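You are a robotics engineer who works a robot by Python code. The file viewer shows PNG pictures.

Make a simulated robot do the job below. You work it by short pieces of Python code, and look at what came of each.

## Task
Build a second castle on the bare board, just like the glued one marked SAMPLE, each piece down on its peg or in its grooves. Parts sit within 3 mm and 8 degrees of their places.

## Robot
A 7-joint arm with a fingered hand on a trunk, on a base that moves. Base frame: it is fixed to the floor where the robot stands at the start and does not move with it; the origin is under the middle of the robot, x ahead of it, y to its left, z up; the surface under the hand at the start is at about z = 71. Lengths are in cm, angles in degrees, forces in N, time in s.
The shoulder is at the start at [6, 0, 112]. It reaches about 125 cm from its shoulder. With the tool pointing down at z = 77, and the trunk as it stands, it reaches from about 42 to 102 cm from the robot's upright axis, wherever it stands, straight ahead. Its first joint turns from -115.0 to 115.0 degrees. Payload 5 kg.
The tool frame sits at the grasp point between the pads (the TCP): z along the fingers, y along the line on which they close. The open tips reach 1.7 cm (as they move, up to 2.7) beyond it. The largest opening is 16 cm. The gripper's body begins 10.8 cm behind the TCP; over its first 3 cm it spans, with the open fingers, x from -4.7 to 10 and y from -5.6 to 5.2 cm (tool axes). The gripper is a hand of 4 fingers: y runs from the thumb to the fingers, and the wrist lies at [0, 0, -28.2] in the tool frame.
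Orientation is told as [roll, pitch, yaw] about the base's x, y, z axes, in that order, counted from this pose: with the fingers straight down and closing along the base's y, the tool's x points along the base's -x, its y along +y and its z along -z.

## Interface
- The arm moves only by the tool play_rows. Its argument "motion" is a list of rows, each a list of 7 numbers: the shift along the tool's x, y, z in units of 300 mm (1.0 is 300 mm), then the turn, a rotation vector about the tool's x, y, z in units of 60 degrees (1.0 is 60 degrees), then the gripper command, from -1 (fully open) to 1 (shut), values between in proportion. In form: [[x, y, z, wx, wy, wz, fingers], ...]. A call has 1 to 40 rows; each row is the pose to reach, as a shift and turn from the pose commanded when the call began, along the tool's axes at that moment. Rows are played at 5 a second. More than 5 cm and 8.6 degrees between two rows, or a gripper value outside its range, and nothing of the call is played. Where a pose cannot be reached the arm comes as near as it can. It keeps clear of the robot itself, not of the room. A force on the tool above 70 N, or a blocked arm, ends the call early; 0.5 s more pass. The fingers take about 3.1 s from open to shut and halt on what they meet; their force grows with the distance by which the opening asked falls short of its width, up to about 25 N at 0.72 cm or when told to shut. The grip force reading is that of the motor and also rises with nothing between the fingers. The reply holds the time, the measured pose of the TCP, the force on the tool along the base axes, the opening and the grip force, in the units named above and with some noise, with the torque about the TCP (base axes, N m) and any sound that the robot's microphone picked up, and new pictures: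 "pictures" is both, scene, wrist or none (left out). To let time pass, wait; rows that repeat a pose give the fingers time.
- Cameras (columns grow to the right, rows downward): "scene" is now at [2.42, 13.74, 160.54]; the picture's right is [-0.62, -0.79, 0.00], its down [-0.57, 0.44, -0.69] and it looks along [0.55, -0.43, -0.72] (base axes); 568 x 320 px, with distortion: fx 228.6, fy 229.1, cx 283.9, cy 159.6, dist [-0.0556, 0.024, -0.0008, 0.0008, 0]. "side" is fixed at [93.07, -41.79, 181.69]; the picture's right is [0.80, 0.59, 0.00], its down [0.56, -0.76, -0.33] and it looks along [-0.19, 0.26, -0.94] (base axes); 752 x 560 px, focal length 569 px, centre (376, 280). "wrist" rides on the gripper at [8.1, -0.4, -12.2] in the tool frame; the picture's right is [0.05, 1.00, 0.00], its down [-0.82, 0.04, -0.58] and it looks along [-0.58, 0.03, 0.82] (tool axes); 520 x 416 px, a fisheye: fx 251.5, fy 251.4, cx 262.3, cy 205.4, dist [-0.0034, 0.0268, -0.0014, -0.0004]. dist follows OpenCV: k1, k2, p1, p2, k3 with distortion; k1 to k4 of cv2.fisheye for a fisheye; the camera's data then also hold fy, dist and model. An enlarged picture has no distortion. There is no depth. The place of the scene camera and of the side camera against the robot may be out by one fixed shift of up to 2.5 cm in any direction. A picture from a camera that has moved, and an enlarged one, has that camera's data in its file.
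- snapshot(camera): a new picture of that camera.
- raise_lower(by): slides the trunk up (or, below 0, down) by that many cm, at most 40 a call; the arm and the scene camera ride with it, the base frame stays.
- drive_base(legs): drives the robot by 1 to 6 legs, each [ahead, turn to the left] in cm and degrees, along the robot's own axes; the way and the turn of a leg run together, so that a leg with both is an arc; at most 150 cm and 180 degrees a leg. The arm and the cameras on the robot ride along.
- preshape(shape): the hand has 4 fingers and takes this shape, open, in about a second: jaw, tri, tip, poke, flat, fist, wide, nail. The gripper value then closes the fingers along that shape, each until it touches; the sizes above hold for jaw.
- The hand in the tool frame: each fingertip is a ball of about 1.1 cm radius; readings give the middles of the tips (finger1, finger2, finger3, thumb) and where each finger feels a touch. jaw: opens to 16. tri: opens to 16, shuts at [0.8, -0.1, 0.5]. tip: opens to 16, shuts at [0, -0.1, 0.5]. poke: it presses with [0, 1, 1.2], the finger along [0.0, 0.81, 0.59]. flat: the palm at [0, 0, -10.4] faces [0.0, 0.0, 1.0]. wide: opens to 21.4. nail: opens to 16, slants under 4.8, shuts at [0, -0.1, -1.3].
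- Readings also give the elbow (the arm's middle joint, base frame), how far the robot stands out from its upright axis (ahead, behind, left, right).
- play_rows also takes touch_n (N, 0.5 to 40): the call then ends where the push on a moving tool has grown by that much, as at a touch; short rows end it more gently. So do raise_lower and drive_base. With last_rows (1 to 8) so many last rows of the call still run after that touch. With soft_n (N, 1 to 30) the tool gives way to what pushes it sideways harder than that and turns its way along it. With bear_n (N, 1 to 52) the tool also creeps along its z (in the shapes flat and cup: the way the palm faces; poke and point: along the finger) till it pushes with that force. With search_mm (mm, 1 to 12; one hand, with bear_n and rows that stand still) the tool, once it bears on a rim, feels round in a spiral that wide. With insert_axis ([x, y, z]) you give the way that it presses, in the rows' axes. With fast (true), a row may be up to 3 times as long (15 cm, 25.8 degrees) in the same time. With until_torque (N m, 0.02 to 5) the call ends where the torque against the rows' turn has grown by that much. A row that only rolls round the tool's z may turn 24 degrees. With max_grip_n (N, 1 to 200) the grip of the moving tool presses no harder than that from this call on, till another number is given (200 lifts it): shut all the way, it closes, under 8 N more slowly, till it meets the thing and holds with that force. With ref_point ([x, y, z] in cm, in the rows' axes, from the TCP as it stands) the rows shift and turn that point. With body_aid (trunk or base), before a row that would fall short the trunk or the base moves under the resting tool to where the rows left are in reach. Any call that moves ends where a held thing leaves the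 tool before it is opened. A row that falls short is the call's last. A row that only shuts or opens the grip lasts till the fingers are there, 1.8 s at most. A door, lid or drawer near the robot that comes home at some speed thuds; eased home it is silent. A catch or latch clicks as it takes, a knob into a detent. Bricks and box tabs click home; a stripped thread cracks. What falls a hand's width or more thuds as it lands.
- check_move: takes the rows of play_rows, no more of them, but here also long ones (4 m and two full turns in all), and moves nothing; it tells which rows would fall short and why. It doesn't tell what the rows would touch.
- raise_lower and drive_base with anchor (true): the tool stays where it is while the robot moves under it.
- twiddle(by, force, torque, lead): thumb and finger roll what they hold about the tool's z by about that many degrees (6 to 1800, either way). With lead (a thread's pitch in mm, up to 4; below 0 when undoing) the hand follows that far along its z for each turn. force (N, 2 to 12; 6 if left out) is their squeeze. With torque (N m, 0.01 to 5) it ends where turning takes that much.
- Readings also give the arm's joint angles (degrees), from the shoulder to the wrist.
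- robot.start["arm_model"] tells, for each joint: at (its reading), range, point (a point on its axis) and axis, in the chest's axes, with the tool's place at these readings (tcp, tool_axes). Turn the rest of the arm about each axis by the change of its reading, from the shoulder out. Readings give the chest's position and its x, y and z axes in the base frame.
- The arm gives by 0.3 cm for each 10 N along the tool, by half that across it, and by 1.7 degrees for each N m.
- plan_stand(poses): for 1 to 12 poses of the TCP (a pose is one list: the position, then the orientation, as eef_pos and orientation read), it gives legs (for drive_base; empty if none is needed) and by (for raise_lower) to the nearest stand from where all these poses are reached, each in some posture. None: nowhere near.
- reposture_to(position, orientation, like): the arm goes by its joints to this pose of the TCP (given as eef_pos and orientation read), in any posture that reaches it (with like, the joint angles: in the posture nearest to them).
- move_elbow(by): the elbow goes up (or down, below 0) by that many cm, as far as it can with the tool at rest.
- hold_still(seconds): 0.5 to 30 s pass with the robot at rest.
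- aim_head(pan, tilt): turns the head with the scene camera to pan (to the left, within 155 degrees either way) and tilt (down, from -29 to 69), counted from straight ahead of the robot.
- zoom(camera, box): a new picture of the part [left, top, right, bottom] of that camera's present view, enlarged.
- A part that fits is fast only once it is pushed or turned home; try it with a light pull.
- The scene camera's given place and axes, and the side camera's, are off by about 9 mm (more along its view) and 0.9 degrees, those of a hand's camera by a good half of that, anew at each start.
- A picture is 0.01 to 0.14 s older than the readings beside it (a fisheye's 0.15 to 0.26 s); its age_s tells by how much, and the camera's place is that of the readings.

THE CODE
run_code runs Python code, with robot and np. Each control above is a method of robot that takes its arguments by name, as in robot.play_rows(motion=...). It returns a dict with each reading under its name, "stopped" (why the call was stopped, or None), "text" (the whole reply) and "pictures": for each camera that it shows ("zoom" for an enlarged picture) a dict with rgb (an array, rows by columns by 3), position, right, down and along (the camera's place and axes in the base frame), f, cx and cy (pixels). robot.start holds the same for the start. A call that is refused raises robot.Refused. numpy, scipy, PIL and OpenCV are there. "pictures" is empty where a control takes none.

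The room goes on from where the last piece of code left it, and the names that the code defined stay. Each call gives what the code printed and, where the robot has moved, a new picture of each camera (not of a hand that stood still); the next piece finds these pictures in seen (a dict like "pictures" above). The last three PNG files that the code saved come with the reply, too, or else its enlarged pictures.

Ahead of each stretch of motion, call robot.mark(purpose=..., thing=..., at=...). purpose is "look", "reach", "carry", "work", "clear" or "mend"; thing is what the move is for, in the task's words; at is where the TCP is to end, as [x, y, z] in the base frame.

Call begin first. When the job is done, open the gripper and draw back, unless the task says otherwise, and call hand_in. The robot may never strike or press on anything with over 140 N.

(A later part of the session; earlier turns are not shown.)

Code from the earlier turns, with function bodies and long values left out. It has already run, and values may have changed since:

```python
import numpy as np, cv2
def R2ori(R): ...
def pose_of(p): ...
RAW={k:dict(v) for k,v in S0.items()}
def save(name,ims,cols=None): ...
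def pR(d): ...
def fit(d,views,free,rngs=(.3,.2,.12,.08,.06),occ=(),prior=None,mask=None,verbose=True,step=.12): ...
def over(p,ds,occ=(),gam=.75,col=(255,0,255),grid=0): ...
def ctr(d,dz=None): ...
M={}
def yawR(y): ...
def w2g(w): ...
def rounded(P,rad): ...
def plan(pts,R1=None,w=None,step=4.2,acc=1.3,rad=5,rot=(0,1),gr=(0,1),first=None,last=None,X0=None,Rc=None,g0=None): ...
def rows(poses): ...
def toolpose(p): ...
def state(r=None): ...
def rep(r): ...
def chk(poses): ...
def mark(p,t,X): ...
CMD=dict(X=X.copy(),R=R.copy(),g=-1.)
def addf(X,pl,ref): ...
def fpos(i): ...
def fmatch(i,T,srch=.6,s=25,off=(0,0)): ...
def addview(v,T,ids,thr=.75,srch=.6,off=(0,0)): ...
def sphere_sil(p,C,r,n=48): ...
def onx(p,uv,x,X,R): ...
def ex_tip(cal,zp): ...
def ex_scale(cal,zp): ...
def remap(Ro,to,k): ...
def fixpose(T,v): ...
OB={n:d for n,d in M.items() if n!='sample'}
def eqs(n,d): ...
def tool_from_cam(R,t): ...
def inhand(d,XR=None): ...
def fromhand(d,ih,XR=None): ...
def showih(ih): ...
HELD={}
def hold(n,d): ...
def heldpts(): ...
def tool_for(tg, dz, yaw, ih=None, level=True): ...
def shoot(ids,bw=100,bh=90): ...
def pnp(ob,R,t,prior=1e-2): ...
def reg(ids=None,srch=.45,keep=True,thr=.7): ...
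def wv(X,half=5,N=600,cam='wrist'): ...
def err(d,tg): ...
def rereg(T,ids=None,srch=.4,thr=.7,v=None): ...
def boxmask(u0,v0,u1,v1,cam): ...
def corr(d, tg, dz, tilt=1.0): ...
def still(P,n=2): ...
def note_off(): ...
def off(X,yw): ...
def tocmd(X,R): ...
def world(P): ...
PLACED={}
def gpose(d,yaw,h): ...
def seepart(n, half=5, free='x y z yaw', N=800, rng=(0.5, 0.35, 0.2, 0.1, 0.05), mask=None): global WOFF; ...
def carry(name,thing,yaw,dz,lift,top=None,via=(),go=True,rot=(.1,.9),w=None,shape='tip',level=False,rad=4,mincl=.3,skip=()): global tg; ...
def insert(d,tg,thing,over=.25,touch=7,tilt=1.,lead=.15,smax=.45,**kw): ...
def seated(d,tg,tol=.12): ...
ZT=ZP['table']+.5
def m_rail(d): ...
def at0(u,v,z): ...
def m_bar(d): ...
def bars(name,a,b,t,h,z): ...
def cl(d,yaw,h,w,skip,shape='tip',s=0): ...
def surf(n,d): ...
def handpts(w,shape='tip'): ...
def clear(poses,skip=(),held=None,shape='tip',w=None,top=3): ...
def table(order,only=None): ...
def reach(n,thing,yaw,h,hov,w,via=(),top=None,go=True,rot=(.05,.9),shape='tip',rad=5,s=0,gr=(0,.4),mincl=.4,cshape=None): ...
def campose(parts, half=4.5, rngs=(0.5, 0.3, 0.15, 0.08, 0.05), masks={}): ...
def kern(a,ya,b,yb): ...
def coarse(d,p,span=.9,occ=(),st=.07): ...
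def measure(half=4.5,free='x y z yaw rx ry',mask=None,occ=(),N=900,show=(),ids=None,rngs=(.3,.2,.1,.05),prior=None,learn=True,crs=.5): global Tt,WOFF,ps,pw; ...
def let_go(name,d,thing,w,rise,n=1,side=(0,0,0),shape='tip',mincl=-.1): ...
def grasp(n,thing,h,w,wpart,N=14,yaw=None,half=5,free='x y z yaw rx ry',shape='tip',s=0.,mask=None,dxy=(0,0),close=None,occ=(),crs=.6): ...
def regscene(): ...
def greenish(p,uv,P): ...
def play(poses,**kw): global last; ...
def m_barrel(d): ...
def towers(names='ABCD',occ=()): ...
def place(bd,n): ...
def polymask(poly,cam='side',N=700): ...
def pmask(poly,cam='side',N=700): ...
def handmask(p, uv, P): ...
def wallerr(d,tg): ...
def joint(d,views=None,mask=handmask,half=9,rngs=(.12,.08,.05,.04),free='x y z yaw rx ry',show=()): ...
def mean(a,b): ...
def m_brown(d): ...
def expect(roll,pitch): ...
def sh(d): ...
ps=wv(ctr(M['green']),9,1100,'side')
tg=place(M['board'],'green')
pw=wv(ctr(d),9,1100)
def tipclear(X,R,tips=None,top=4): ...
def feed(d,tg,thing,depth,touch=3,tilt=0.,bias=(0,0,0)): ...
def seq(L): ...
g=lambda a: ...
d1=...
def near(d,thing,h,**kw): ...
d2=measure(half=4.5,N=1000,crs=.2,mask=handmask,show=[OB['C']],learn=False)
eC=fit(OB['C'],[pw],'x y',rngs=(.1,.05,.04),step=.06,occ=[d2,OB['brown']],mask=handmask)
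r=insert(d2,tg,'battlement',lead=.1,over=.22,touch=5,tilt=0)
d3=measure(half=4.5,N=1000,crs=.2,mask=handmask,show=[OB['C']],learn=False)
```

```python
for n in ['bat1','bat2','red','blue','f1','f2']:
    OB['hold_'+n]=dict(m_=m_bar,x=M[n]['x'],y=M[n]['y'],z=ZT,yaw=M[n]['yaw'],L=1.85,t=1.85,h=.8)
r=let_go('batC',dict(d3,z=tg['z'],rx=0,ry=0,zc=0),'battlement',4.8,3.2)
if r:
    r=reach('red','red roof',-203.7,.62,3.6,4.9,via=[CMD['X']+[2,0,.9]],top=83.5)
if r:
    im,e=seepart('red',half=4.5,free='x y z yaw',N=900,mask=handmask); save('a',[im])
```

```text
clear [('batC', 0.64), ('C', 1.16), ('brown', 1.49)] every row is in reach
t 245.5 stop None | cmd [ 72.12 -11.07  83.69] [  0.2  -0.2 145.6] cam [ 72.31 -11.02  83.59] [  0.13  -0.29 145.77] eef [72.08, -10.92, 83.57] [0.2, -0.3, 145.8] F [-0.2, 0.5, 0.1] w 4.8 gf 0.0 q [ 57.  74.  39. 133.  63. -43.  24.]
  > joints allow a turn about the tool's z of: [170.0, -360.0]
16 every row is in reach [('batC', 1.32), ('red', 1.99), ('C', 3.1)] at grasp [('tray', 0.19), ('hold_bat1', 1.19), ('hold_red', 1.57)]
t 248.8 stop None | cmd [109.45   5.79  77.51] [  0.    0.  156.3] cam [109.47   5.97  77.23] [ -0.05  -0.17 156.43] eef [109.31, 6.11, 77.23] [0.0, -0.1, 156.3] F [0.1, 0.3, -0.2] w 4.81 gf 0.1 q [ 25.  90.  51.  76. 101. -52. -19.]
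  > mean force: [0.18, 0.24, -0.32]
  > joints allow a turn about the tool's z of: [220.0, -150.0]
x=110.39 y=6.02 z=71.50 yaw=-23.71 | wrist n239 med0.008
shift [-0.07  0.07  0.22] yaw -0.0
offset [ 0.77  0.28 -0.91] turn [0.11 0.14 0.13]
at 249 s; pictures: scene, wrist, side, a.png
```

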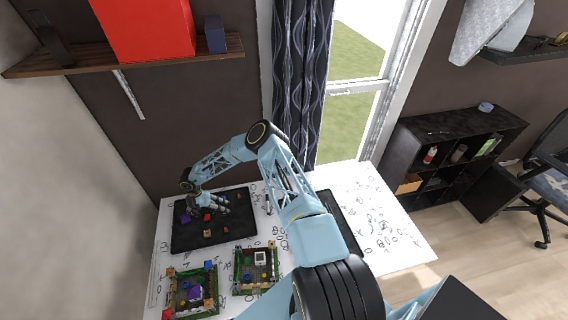

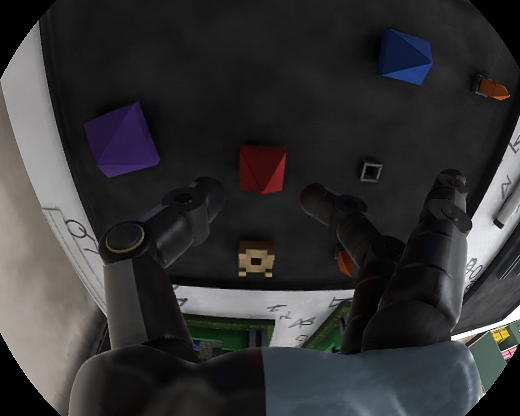

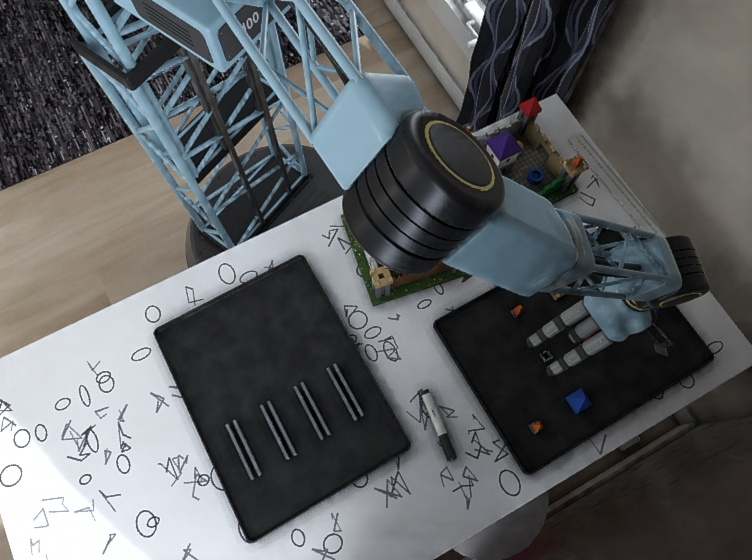

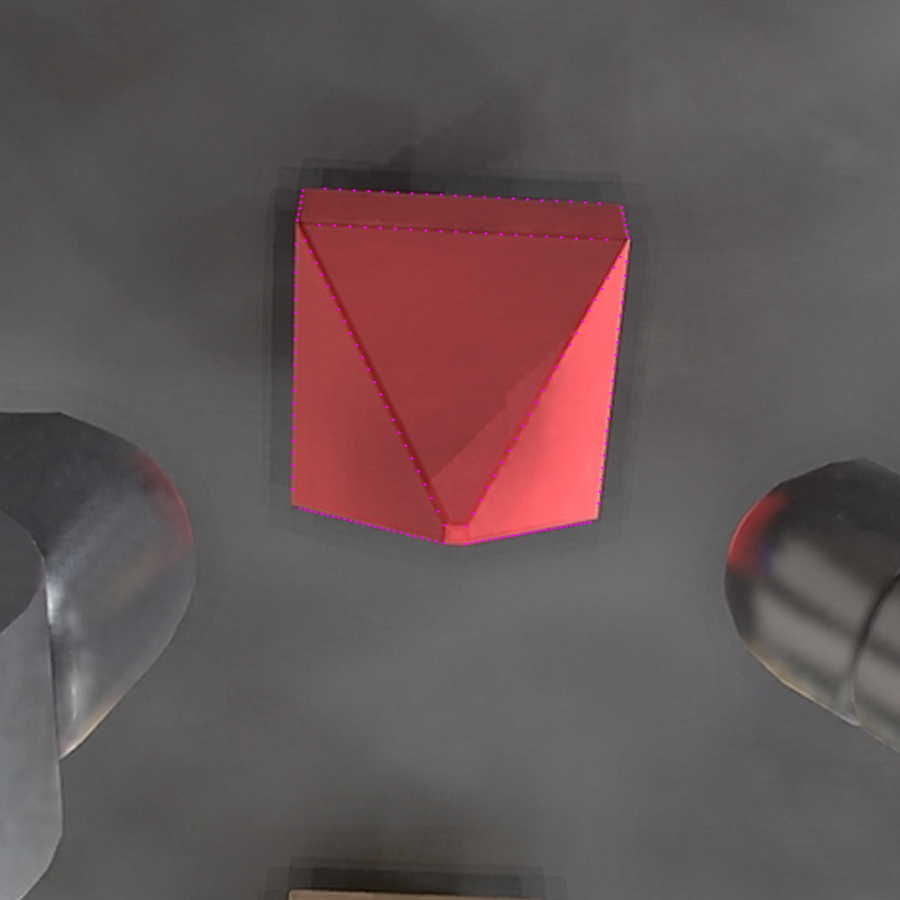

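```python
V=campose({n:M[n] for n in ['red','purple','blue','bat2','f1']},half=4.5,rngs=(.25,.15,.08,.05),masks={n:handmask for n in ['red','purple','blue','bat2','f1']})
Xa,Ra=tool_from_cam(*pose_of(RAW['wrist'])); print(Xa,Xa-CMD['X'])
e=fit(M['red'],[V['red']],'x y z yaw',rngs=(.1,.05,.04)); e=fit(M['red'],[V['red']],'x y yaw w',rngs=(.1,.05,.04))
print(sh(M['red']))
save('a',[cv2.resize(over(V[n],M[n]),(400,400),interpolation=cv2.INTER_AREA) for n in V])
```

```text
campose {'red': 0.008, 'purple': 0.006, 'blue': 0.007, 'bat2': 0.005, 'f1': 0.011} moved [ 0.05  0.09 -0.  ] [-0.31  0.15 -0.03]
[110.23   6.09  76.6 ] [ 0.78  0.3  -0.91]
x=110.32 y=6.10 z=71.70 yaw=-23.73 | wrist n239 med0.007
x=110.33 y=6.10 yaw=-23.73 w=3.38 | wrist n240 med0.008
{'m_': 'm_roof', 'x': 110.323, 'y': 6.093, 'z': 71.712, 'yaw': -23.715, 'w': 3.378, 'e': 0.97, 'h': 4.198}
at 249 s; pictures: a.png
```

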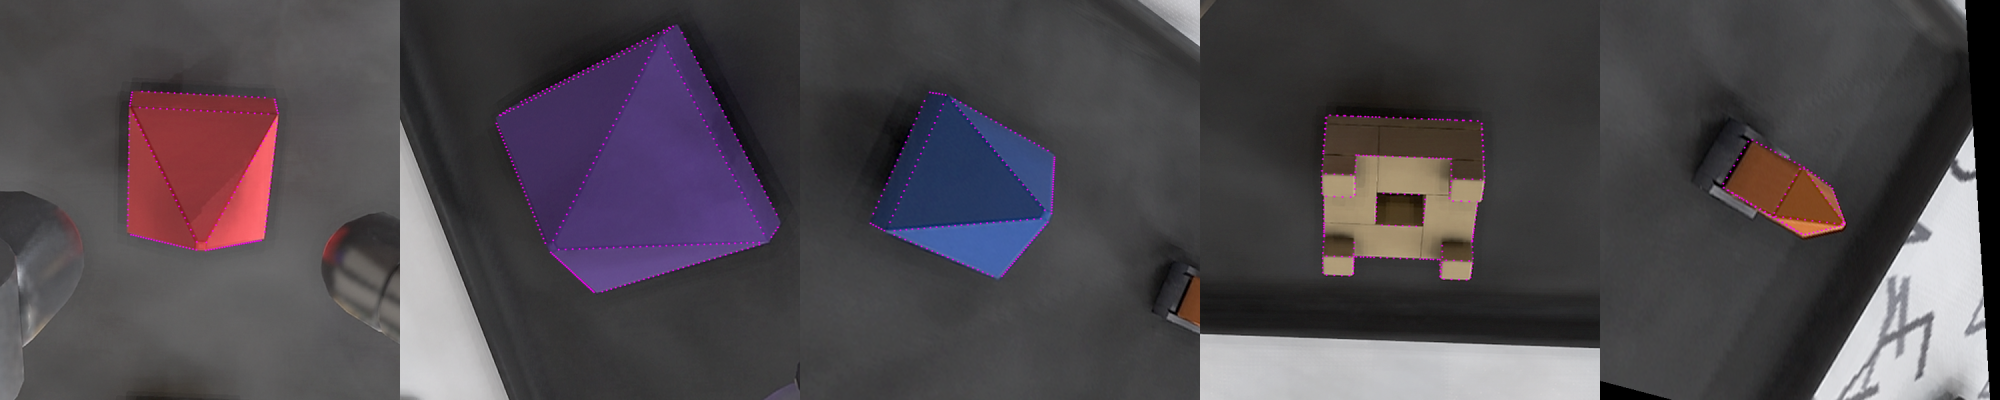

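```python
im=grasp('red','red roof',.62,4.5,3.38,N=14,half=4,mask=handmask,crs=.4,dxy=(0,-.1))
save('a',[im])
HELD['d'].update(peg=.85,pegw=1.0); expect(0.8,-.2)
carry('red','red roof',-214,1.4,8,top=85.5,level=True,go=False,w=3.38,rot=(.15,.9),rad=3.5,skip=['hold_red'])
```

```text
way down [('tray', 0.19), ('red', 0.46), ('hold_bat1', 1.19)]
t 251.0 stop None | cmd [109.54   5.79  73.69] [  0.    0.  156.2] cam [109.44   5.93  73.65] [  0.01  -0.15 156.32] eef [109.51, 5.9, 73.41] [0.0, -0.1, 156.3] F [0.4, 0.2, 0.2] w 3.29 gf 14.2 q [ 24.  94.  50.  73. 100. -51. -20.]
  > mean force: [0.13, 0.28, -0.17]
  > touch: [-, [-0.02, 1.61, 0.53], -, [0.0, -1.79, 0.47]]
  > joints allow a turn about the tool's z of: [220.0, -150.0]
[[3.08, 10.31, 0.07], [0.01, 2.37, 0.55], [-2.96, 10.68, -0.13], [0.02, -2.74, 0.26]]
x=110.31 y=6.17 z=71.75 yaw=-23.76 rx=0.30 ry=-0.43 | wrist n234 med0.006
in hand: base [-0.04 -0.07  1.03] turn [  0.5  -0.4 179.9]
in hand: base [-0.04 -0.07  1.03] turn [  0.8  -0.2 179.9]
20 would fall short: row 16, 17 (row 16: joint 4 at its end (1 is at the shoulder); short by 2.2 cm and 0.0 degrees; another posture of the arm reaches the last pose; with body_aid the robot looks for a place from which the rows are in reach) [('D', 0.57), ('batC', 1.82), ('kw', 2.17), ('B', 2.23)] | seated [('D', 1.01), ('tan', 1.01), ('white', 3.24)]
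NOT PLAYED
at 251 s; pictures: scene, wrist, side, a.png
```

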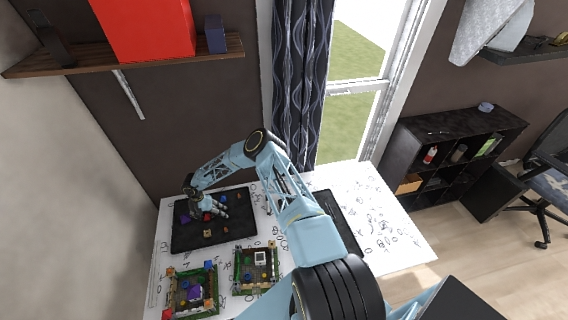

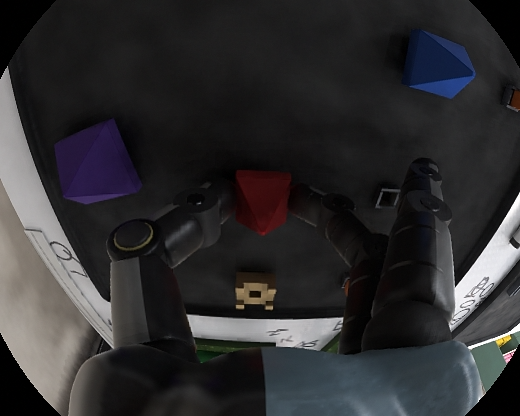

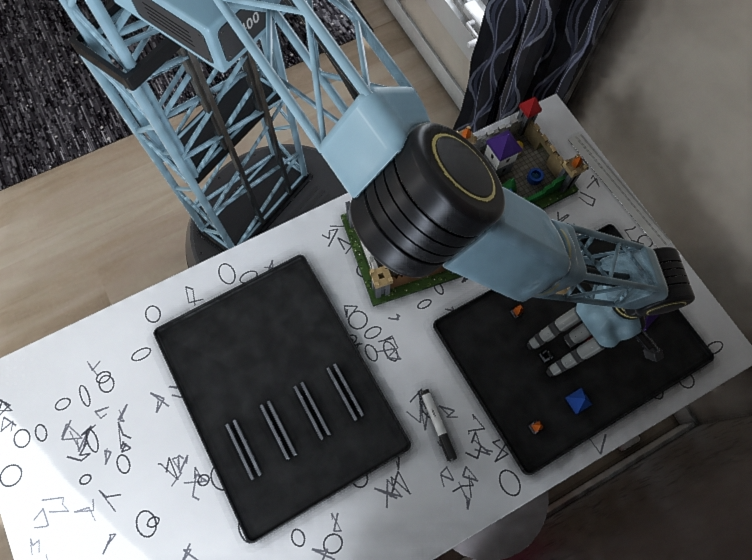

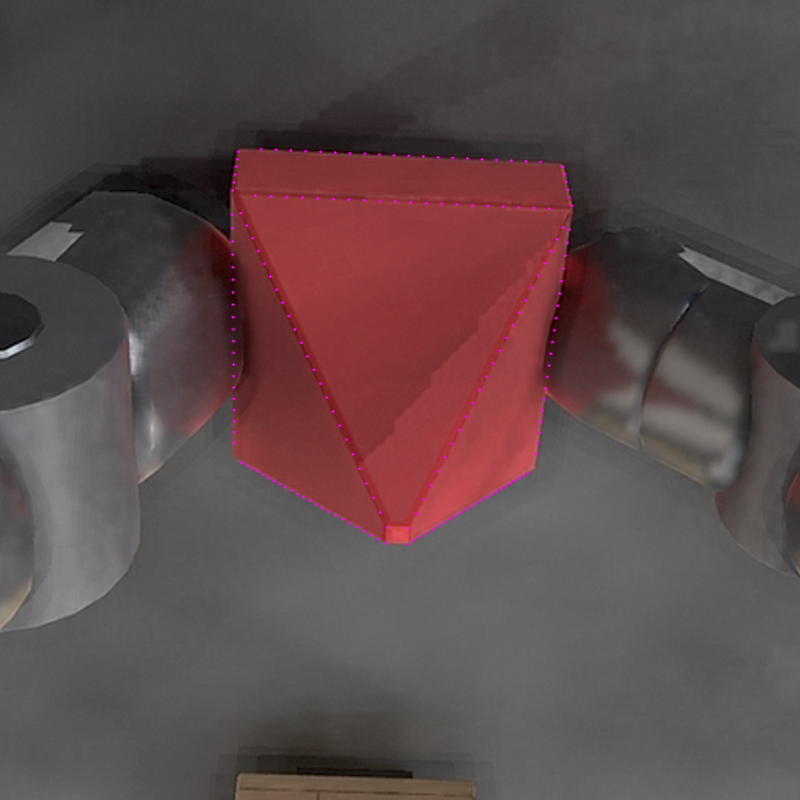

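```python
mark('carry','red roof',[59.6,-2.1,79.7])
r=robot.raise_lower(by=6); last=r; CMD['X']=CMD['X']+[0,0,6]; rep(r); print(r['chest position'])
carry('red','red roof',-214,1.4,2,top=85.5,level=True,go=False,w=3.38,rot=(.05,.9),rad=3.5,skip=['hold_red'],via=[[88,0,85.3]])
```

```text
t 252.3 stop None | cmd [109.54   5.79  79.69] [  0.    0.  156.2] cam [109.56   5.93  79.31] [  0.08  -0.05 156.4 ] eef [109.55, 6.04, 79.23] [0.0, -0.1, 156.3] F [-0.6, -0.2, 0.1] w 3.24 gf 13.9 q [ 24.  94.  50.  72.  99. -51. -20.]
  > touch: [-, [-0.04, 1.59, 0.48], -, [-0.01, -1.81, 0.41]]
[28.9, -0.12, 142.24]
18 every row is in reach [('D', 0.57), ('tan', 2.42), ('batC', 3.01), ('white', 3.07)] | seated [('D', 1.01), ('tan', 1.01), ('white', 3.24)]
NOT PLAYED
at 252 s; pictures: scene, wrist, side
```

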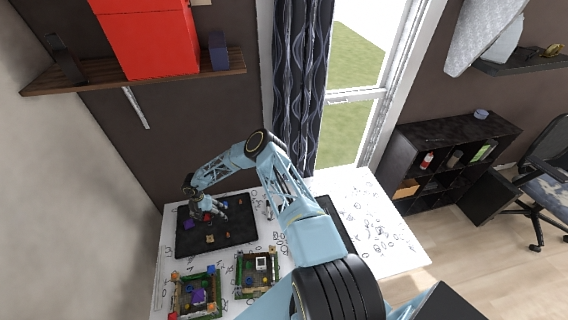

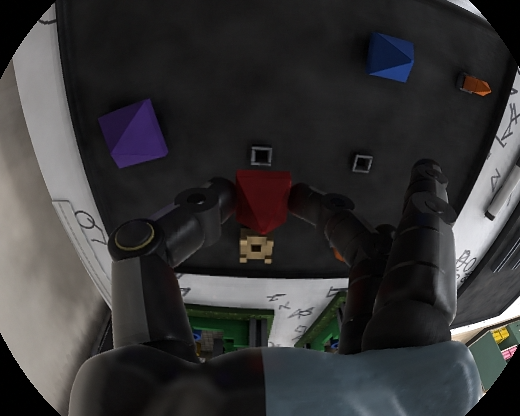

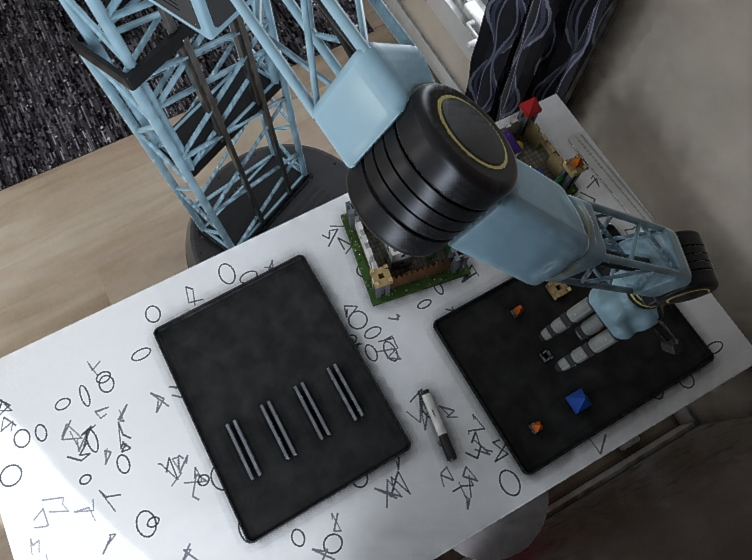

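```python
r=carry('red','red roof',-214,1.6,2,top=85.5,level=True,w=3.38,rot=(.05,.9),rad=3.5,skip=['hold_red'],via=[[88,0,85.3]])
if r:
    d1=measure(half=4.5,N=1000,crs=.4,mask=handmask,show=[OB['D']]); print(r['chest position'],r['elbow'])
```

```text
18 every row is in reach [('D', 0.76), ('tan', 2.62), ('batC', 3.01), ('white', 3.27)] | seated [('D', 1.01), ('tan', 1.01), ('white', 3.24)]
t 256.0 stop None | cmd [58.95 -2.18 82.03] [  0.8  -0.2 146.1] cam [58.97 -2.16 82.04] [  0.92  -0.36 146.41] eef [58.82, -2.17, 81.86] [1.0, -0.4, 146.4] F [-0.3, 0.6, 0.3] w 3.23 gf 14.1 q [ 52.  92.  30. 140.  37. -58.  48.]
  > mean force: [-0.01, 0.11, -0.41]
  > touch: [-, [-0.11, 1.62, 0.5], -, [0.06, -1.76, 0.38]]
  > joints allow a turn about the tool's z of: [80.0, -330.0]
reg 8 tiles 11 of 11 marks, med 0.004 shift [ 0.62 -0.01 -0.76 -0.19 -0.07 -0.03]
rereg 12 of 12 marks, med 0.005 shift [ 0.07 -0.05 -0.02  0.13  0.17  0.03]
offset [ 0.69 -0.06 -0.75] turn [-0.07  0.3   0.35]
x=59.64 y=-2.19 z=80.19 yaw=-33.76 rx=-0.37 ry=0.07 | wrist n495 med0.008
in hand: base [-0.01 -0.05  1.08] turn [  0.7  -0.6 179.8]
base off by [ 0.01 -0.05  1.6 ] yaw 0.26 tilt -0.37 0.07
[28.95, 0.01, 142.66] [67.01, -38.26, 137.49]
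at 256 s; pictures: scene, wrist, side, a.png
```

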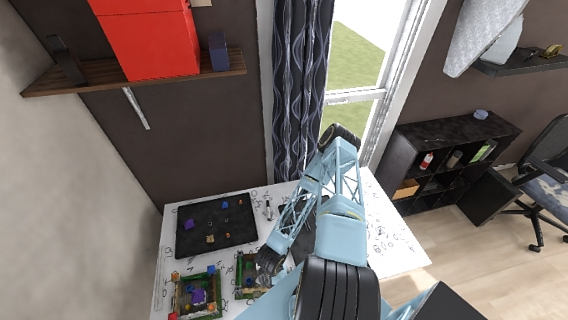

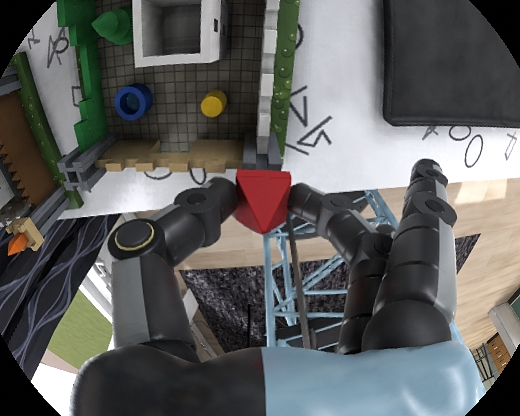

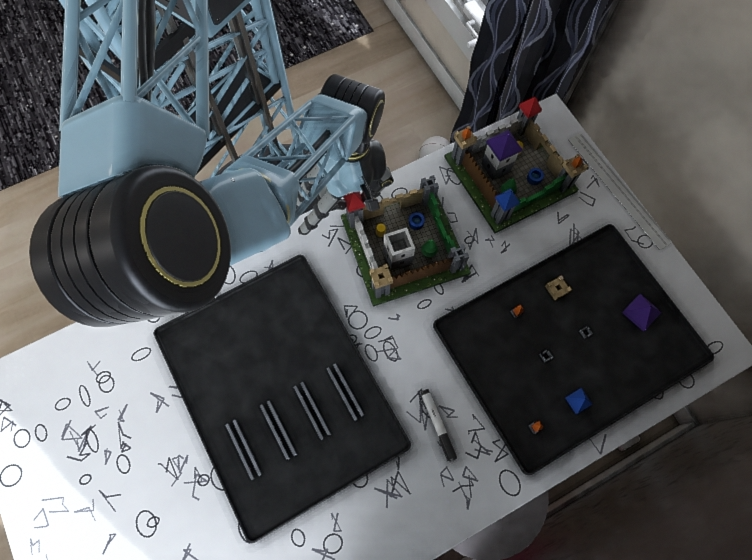

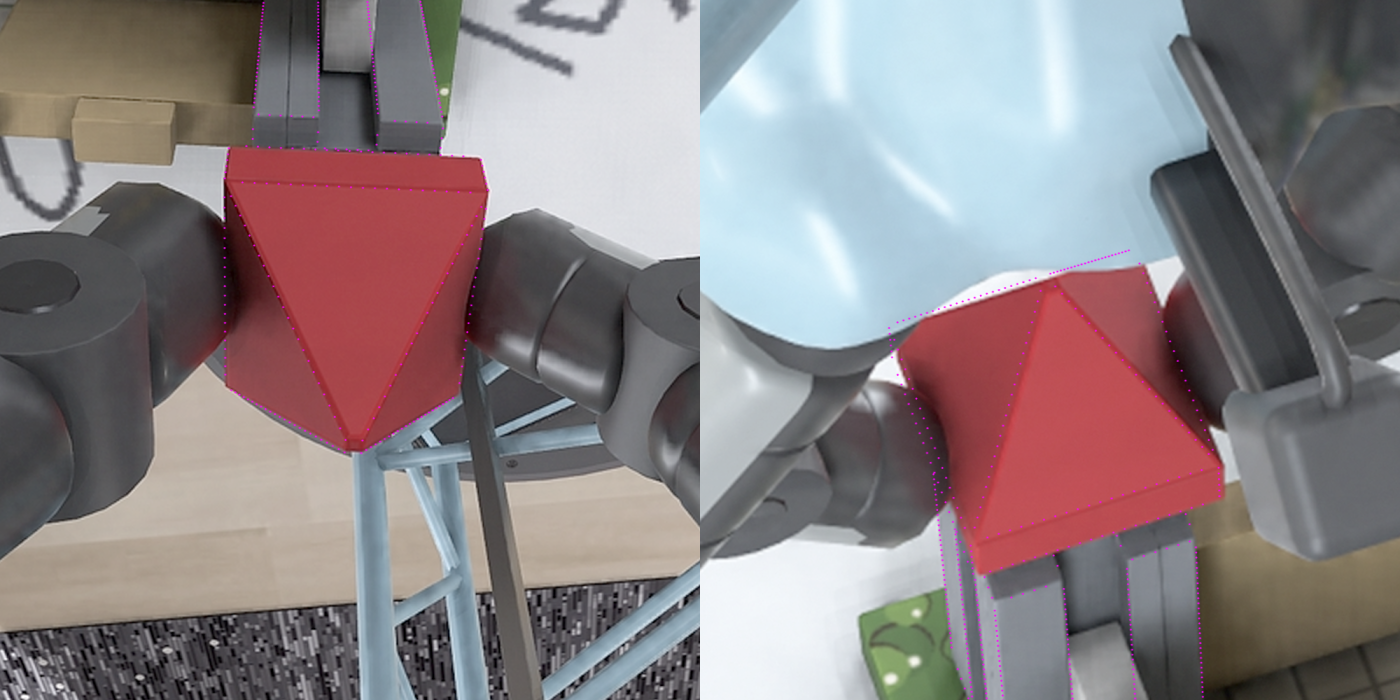

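```python
def rel(d,sup,occ=()):
    for p in (pw,ps):
        a=fit(d,[p],'x y',rngs=(.12,.06,.04),step=.06,mask=handmask,verbose=False); b=fit(OB[sup],[p],'x y',rngs=(.12,.06,.04),step=.06,occ=[d]+list(occ),mask=handmask,verbose=False)
        print(p['cam'],'part',np.round([a['x']-tg['x'],a['y']-tg['y']],3),'support',np.round([b['x']-tg['x'],b['y']-tg['y']],3),'diff',np.round([a['x']-b['x'],a['y']-b['y']],3))
rel(d1,'D',[OB['white'],OB['tan']])
dj=joint(d1,show=[OB['D']])
```

```text
wrist part [ 0.01 -0.05] support [-0.01  0.  ] diff [ 0.02 -0.06]
side part [ 0.06 -0.02] support [-0.01  0.02] diff [ 0.07 -0.04]
x=59.65 y=-2.20 z=80.19 yaw=-33.46 rx=-0.14 ry=0.16 | wrist n495 med0.007 side n82 med0.010
in hand: base [-0.01 -0.05  1.08] turn [   0.8   -0.4 -179.9]
base off by [ 0.01 -0.06  1.61] yaw 0.56 tilt -0.14 0.16
at 256 s; pictures: a.png
```

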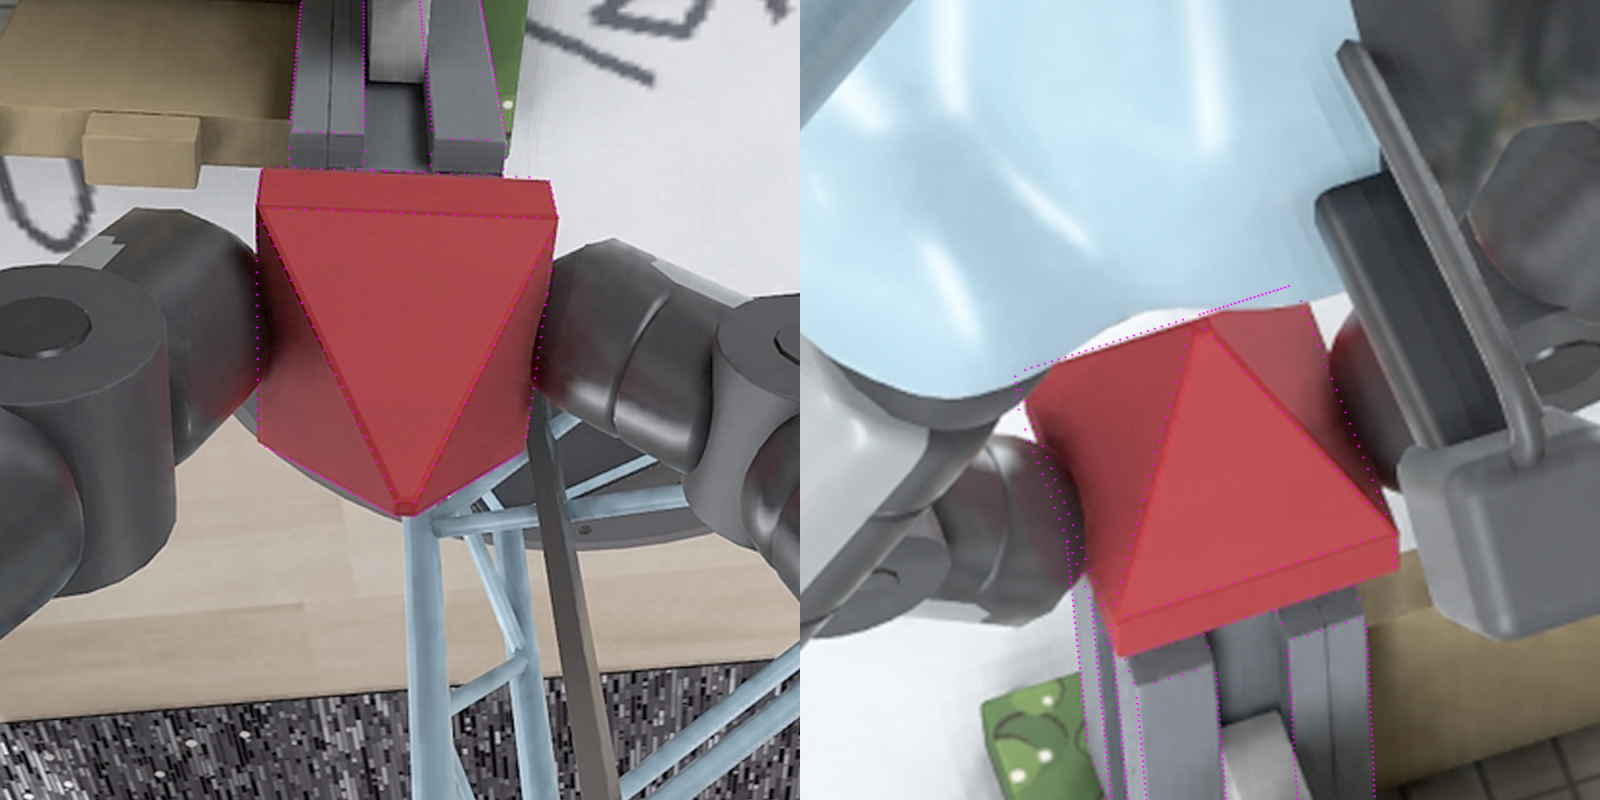

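```python
state(); d1=measure(half=4.5,N=1000,crs=0,mask=handmask,show=[OB['D']],learn=False)
a=fit(d1,[ps],'x y',rngs=(.25,.15,.08,.04),step=.06); b=fit(OB['D'],[ps],'x y',rngs=(.2,.1,.04),step=.06,occ=[a,OB['white'],OB['tan']])
print('side: roof',a['x']-tg['x'],a['y']-tg['y'],'tower',b['x']-tg['x'],b['y']-tg['y'])
j=fit(a,[pw,ps],'x y z yaw rx ry',rngs=(.2,.1,.06,.04),step=.06); err(j,tg)
save('a',[over(pw,[j,OB['D']],occ=[j],gam=.7),over(ps,[j,b],occ=[j],gam=.7)])
```

```text
reg 8 tiles 11 of 11 marks, med 0.006 shift [ 0.63 -0.01 -0.76 -0.18 -0.04 -0.04]
rereg 12 of 12 marks, med 0.005 shift [ 0.06 -0.05 -0.02  0.12  0.15  0.03]
x=59.64 y=-2.19 z=80.19 yaw=-33.84 rx=-0.42 ry=0.09 | wrist n498 med0.008
in hand: base [-0.02 -0.05  1.09] turn [  0.6  -0.6 179.7]
base off by [ 0.01 -0.05  1.6 ] yaw 0.18 tilt -0.42 0.09
x=59.71 y=-2.16 | side n477 med0.010
x=59.62 y=-2.12 | side n559 med0.009
side: roof 0.07411576928073771 -0.01519255875678649 tower -0.017011134509161252 0.020888956908931444
x=59.76 y=-2.23 z=80.39 yaw=-33.74 rx=0.30 ry=0.72 | wrist n497 med0.011 side n480 med0.007
base off by [ 0.12 -0.08  1.8 ] yaw 0.28 tilt 0.30 0.72
at 256 s; pictures: a.png
```

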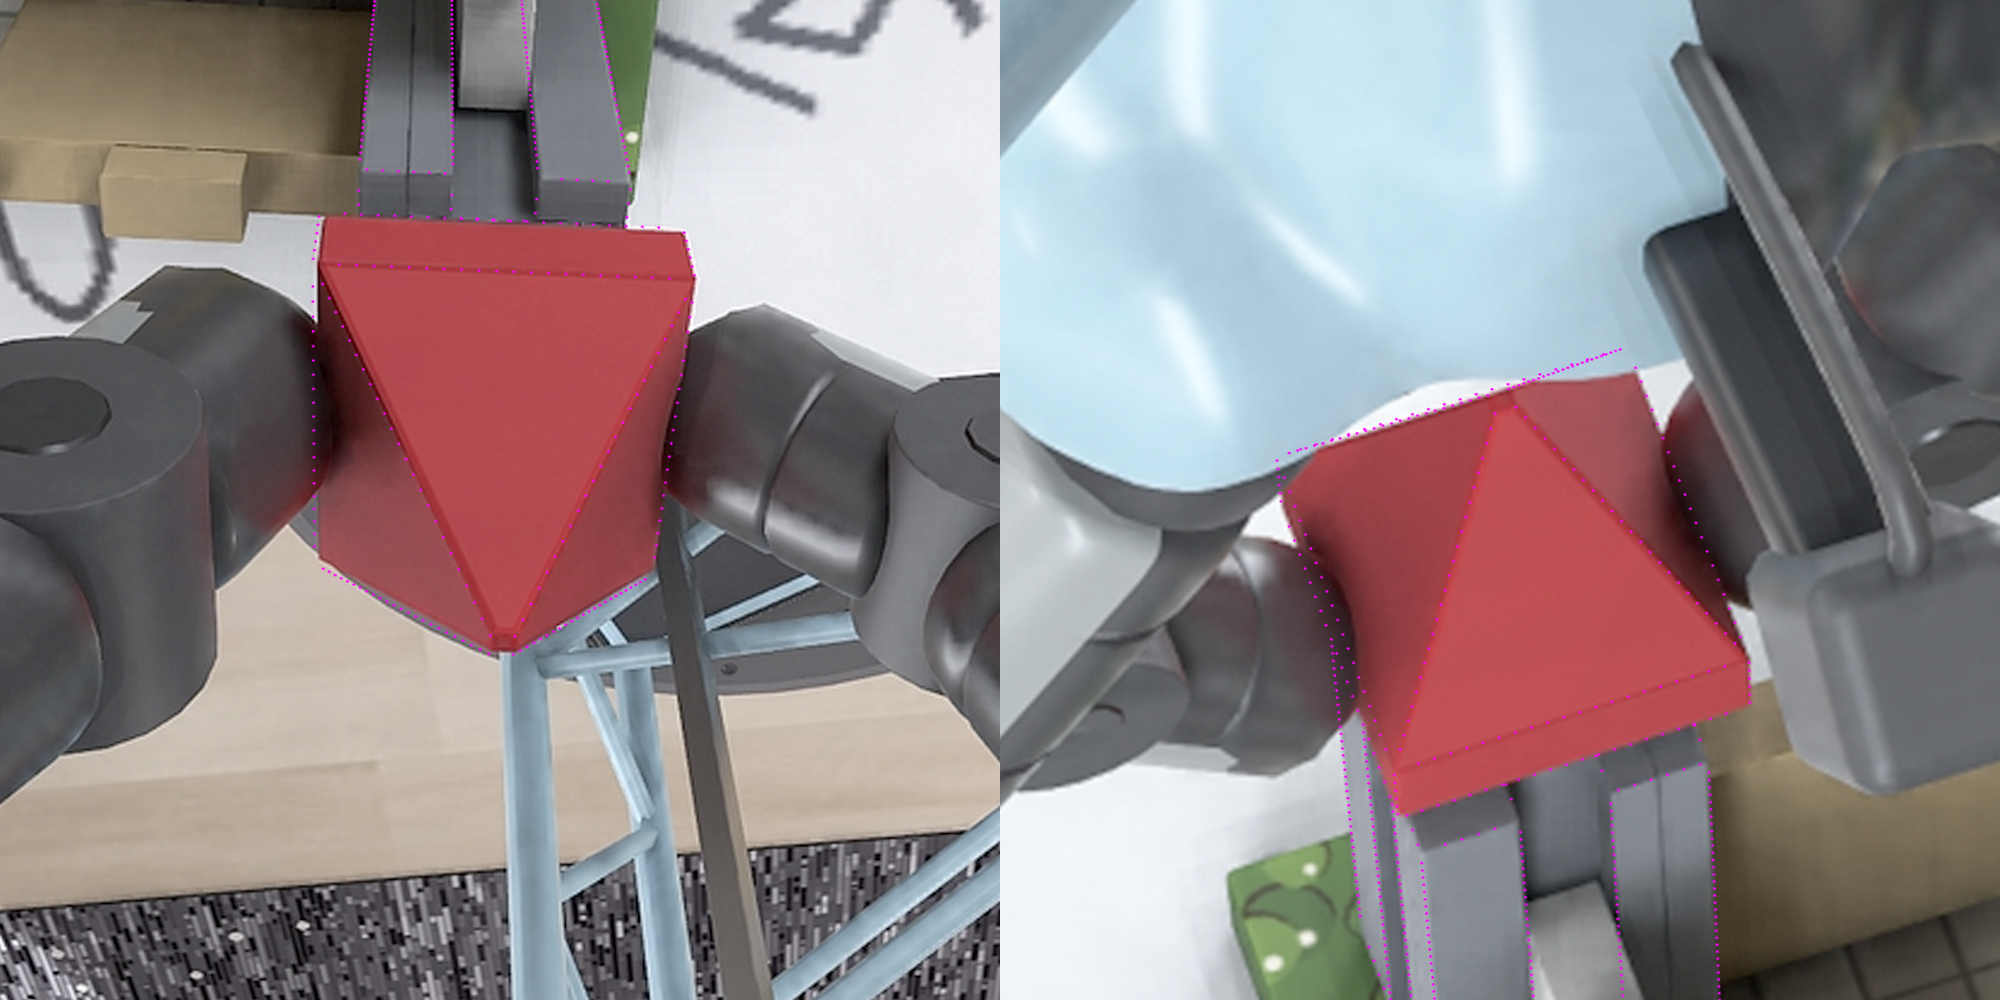

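```python
dm=dict(d1,x=d1['x']+.035,y=d1['y']+.0)
r=insert(dm,tg,'red roof',lead=.2,over=.22,touch=5,tilt=0)
d3=measure(half=4.5,N=1000,crs=.2,mask=handmask,show=[OB['D']],learn=False); seated(d3,tg)
```

```text
base off by [ 0.04 -0.05  1.6 ] yaw 0.18 tilt -0.42 0.09
t 258.4 stop stopped in row 9: the force on the tool changed by as much as was asked; the commanded pose now lies on the row's line, as far along as the tool got | cmd [58.91 -2.13 80.57] [  0.8  -0.2 145.9] cam [58.92 -2.15 80.42] [  0.87  -0.43 146.35] eef [58.83, -2.06, 80.26] [1.0, -0.4, 146.4] F [-0.2, -0.6, 0.5] w 3.23 gf 14.4 q [ 52.  93.  29. 139.  36. -58.  49.]
  > touch: [-, [-0.07, 1.67, 0.47], -, [0.01, -1.78, 0.46]]
  > joints allow a turn about the tool's z of: [70.0, -320.0]
  > stopped in row 9: the force on the tool changed by as much as was asked; the commanded pose now lies on the row's line, as far along as the tool got
reg 9 tiles 10 of 10 marks, med 0.005 shift [ 0.71  0.09 -0.77 -0.27 -0.06  0.05]
rereg 14 of 14 marks, med 0.005 shift [ 0.01 -0.    0.    0.01  0.    0.02]
x=59.63 y=-2.09 z=78.57 yaw=-33.79 rx=-0.16 ry=-0.07 | wrist n495 med0.005
in hand: base [-0.03 -0.05  1.05] turn [  1.   -0.4 179.8]
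base off by [-0.    0.05 -0.02] yaw 0.23 tilt -0.16 -0.07
seated
at 258 s; pictures: scene, wrist, side, a.png
```

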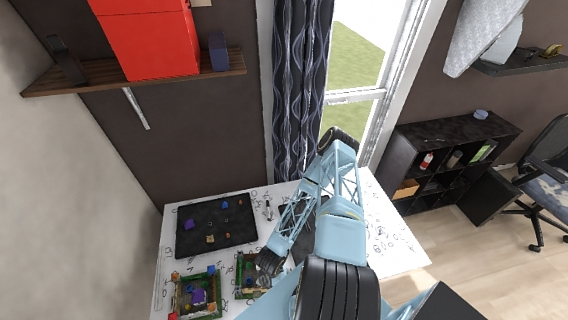

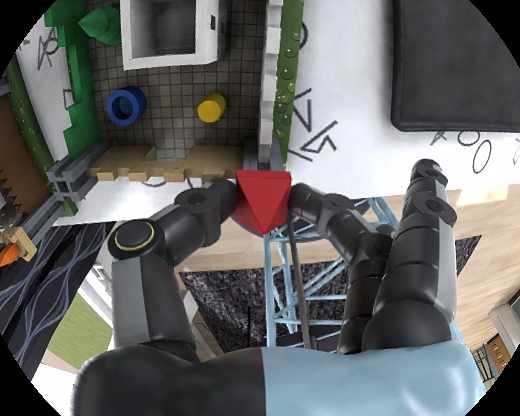

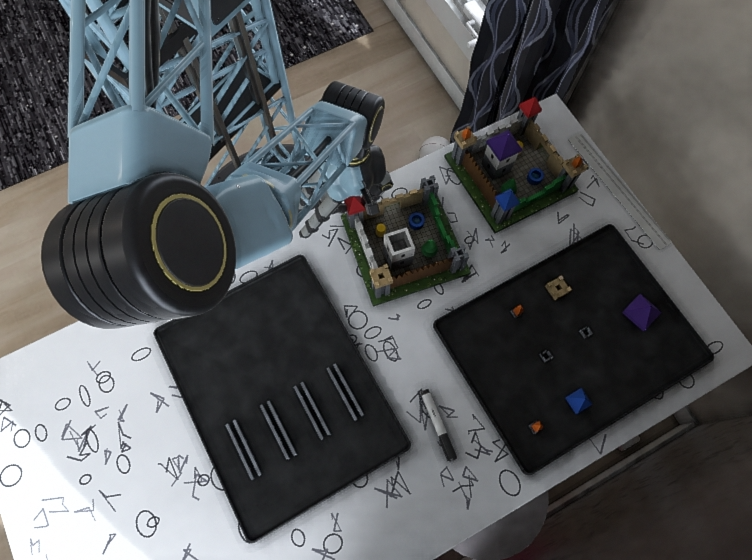

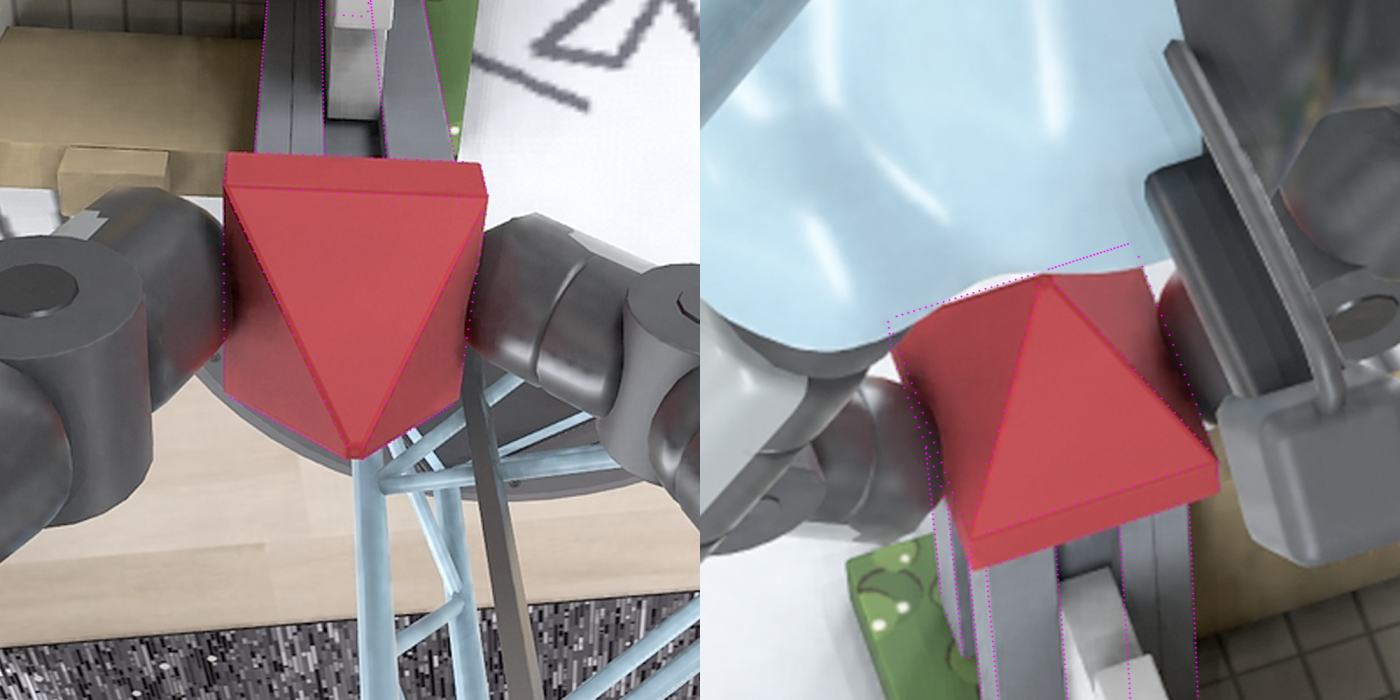

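```python
r=let_go('red',dict(d3,z=tg['z'],rx=0,ry=0,zc=0),'red roof',4.9,5.0)
if r:
    r=reach('purple','purple roof',-189.7,.62,3.8,6.6,via=[CMD['X']+[2.5,0,1.2]],top=84)
if r:
    im,e=seepart('purple',half=5.5,free='x y z yaw',N=900,mask=handmask); save('a',[im])
```

```text
clear [('red', 0.89), ('D', 1.6), ('tan', 2.21)] every row is in reach
t 260.7 stop None | cmd [58.91 -2.13 85.57] [  0.8  -0.2 145.9] cam [58.93 -2.   85.2 ] [  1.01  -0.32 146.44] eef [58.85, -1.91, 85.3] [1.0, -0.4, 146.4] F [-0.6, 0.4, -0.1] w 4.95 gf 0.2 q [ 52.  88.  32. 144.  39. -58.  50.]
  > joints allow a turn about the tool's z of: [90.0, -360.0]
21 every row is in reach [('purple', 2.3), ('red', 2.4), ('tray', 3.96)] at grasp [('tray', 0.16), ('hold_red', 0.2), ('rimF3_1', 0.64)]
t 265.0 stop None | cmd [116.1   15.45  77.66] [  0.    0.  170.3] cam [116.11  15.96  77.16] [  0.11  -0.23 170.74] eef [115.83, 15.97, 77.01] [0.2, -0.2, 170.6] F [-0.1, -0.9, 0.4] w 6.58 gf 0.0 q [ 10. 102.  55.  50. 104. -56. -42.]
  > mean force: [0.2, 0.04, -0.58]
  > joints allow a turn about the tool's z of: [220.0, -130.0]
x=117.08 y=15.44 z=71.84 yaw=-9.73 | wrist n375 med0.008
shift [-0.13  0.36 -0.15] yaw 0.07
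offset [ 0.7   0.62 -1.26] turn [-0.07  0.25  0.44]
at 265 s; pictures: scene, wrist, side, a.png
```

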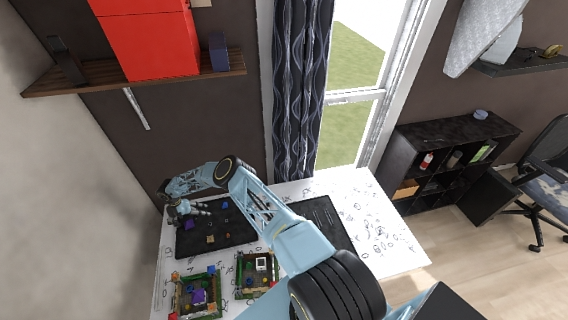

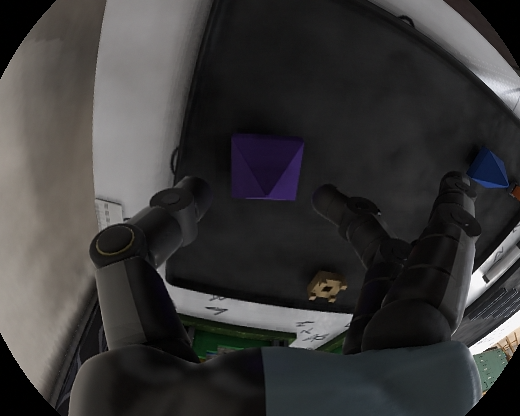

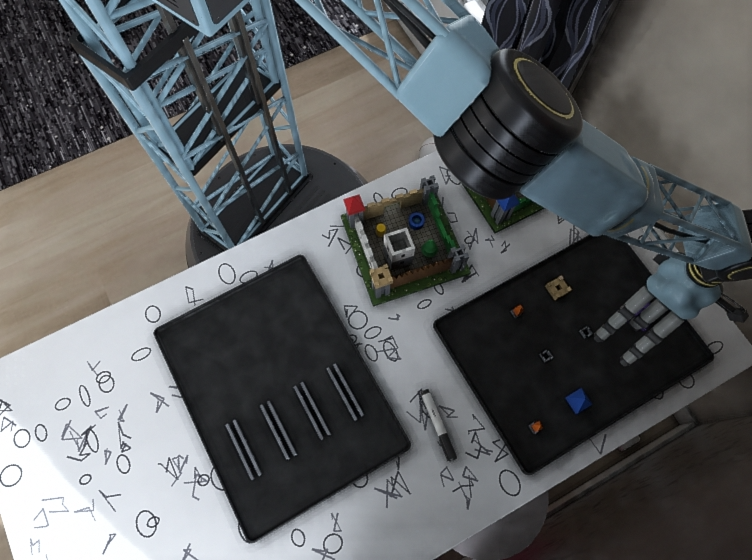

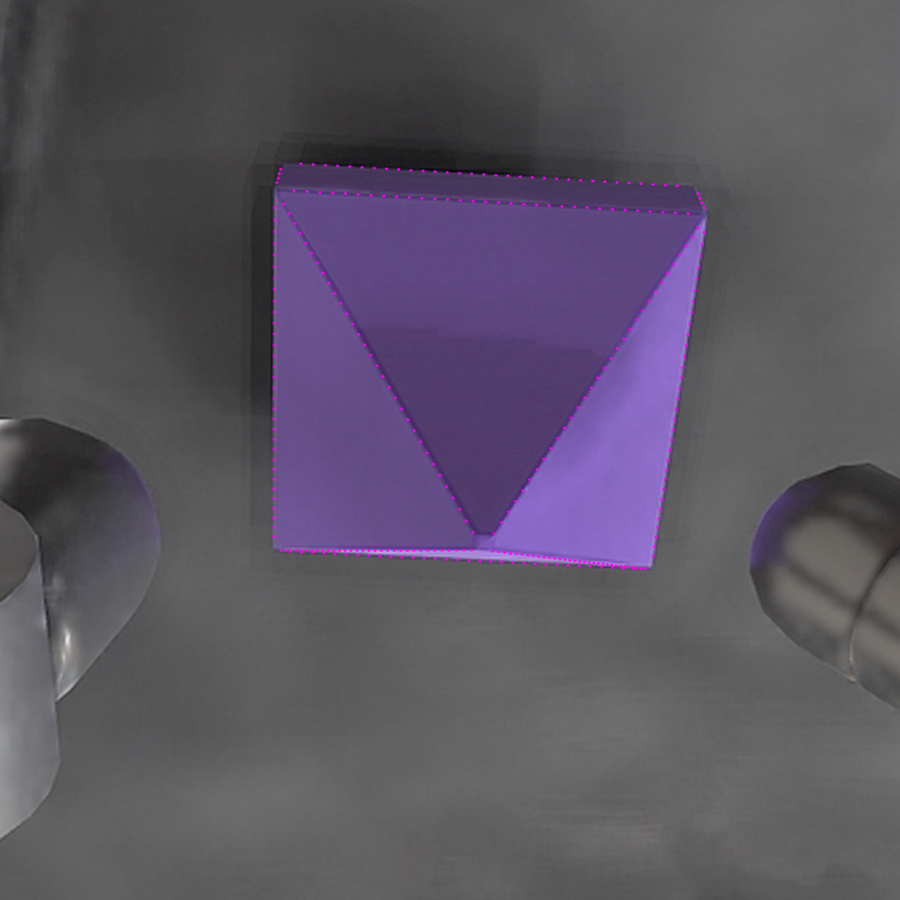

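```python
V=campose({n:M[n] for n in ['purple','blue','bat2']},half=4.5,rngs=(.25,.15,.08,.05),masks={n:handmask for n in ['purple','blue','bat2']})
Xa,Ra=tool_from_cam(*pose_of(RAW['wrist'])); print(Xa,Xa-CMD['X'])
ims=[]
def reside(n,occ=()):
    p=wv(ctr(OB[n]),4.5,700,'side'); print(n,end=' '); e=fit(OB[n],[p],'x y yaw',rngs=(.12,.06,.04),step=.06,occ=[OB[k] for k in occ]); err(e,place(M['board'],n)); OB[n]=e; PLACED[n]=e; ims.append(cv2.resize(over(p,e,occ=[OB[k] for k in occ]),(500,500),interpolation=cv2.INTER_AREA))
reside('kw'); reside('batC'); reside('red')
towers('AB',occ=[OB[k] for k in ['white','brown','green','tan']])
save('a',ims)
G,R=gpose(M['purple'],-189.7,.62); G=G+R@[.35,-.05,0]
print(clear([(G,R,w2g(6.3))],skip=['purple']),tipclear(G,R,[[-3,10.3,.07],[-3,9.5,.5]]))
```

```text
campose {'purple': 0.007, 'blue': 0.008, 'bat2': 0.006} moved [ 0.02  0.09 -0.03] [-0.31  0.11 -0.02]
[116.8   16.08  76.38] [ 0.7   0.64 -1.28]
kw x=71.53 y=-3.28 yaw=-33.83 | side n1154 med0.006
base off by [0.05 0.01 0.  ] yaw 0.13 tilt 0.00 0.00
batC x=72.96 y=-11.09 yaw=-34.21 | side n767 med0.005
base off by [0.   0.07 0.  ] yaw 0.11 tilt 0.00 0.00
red x=59.66 y=-2.10 yaw=-33.53 | side n567 med0.007
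base off by [0.02 0.04 0.  ] yaw 0.49 tilt 0.00 0.00
A x=68.64 y=11.18 yaw=55.79 | side n939 med0.013
   in board axes [-0.02  0.04] yaw -0.18
B x=81.96 y=2.17 yaw=56.65 | side n1093 med0.012
   in board axes [0.03 0.03] yaw 0.68
[('tray', 0.16), ('hold_red', 0.44), ('rimF3_1', 0.66)] [('hold_red', -0.12), ('purple', 5.85), ('hold_bat1', 8.37)]
at 265 s; pictures: a.png
```

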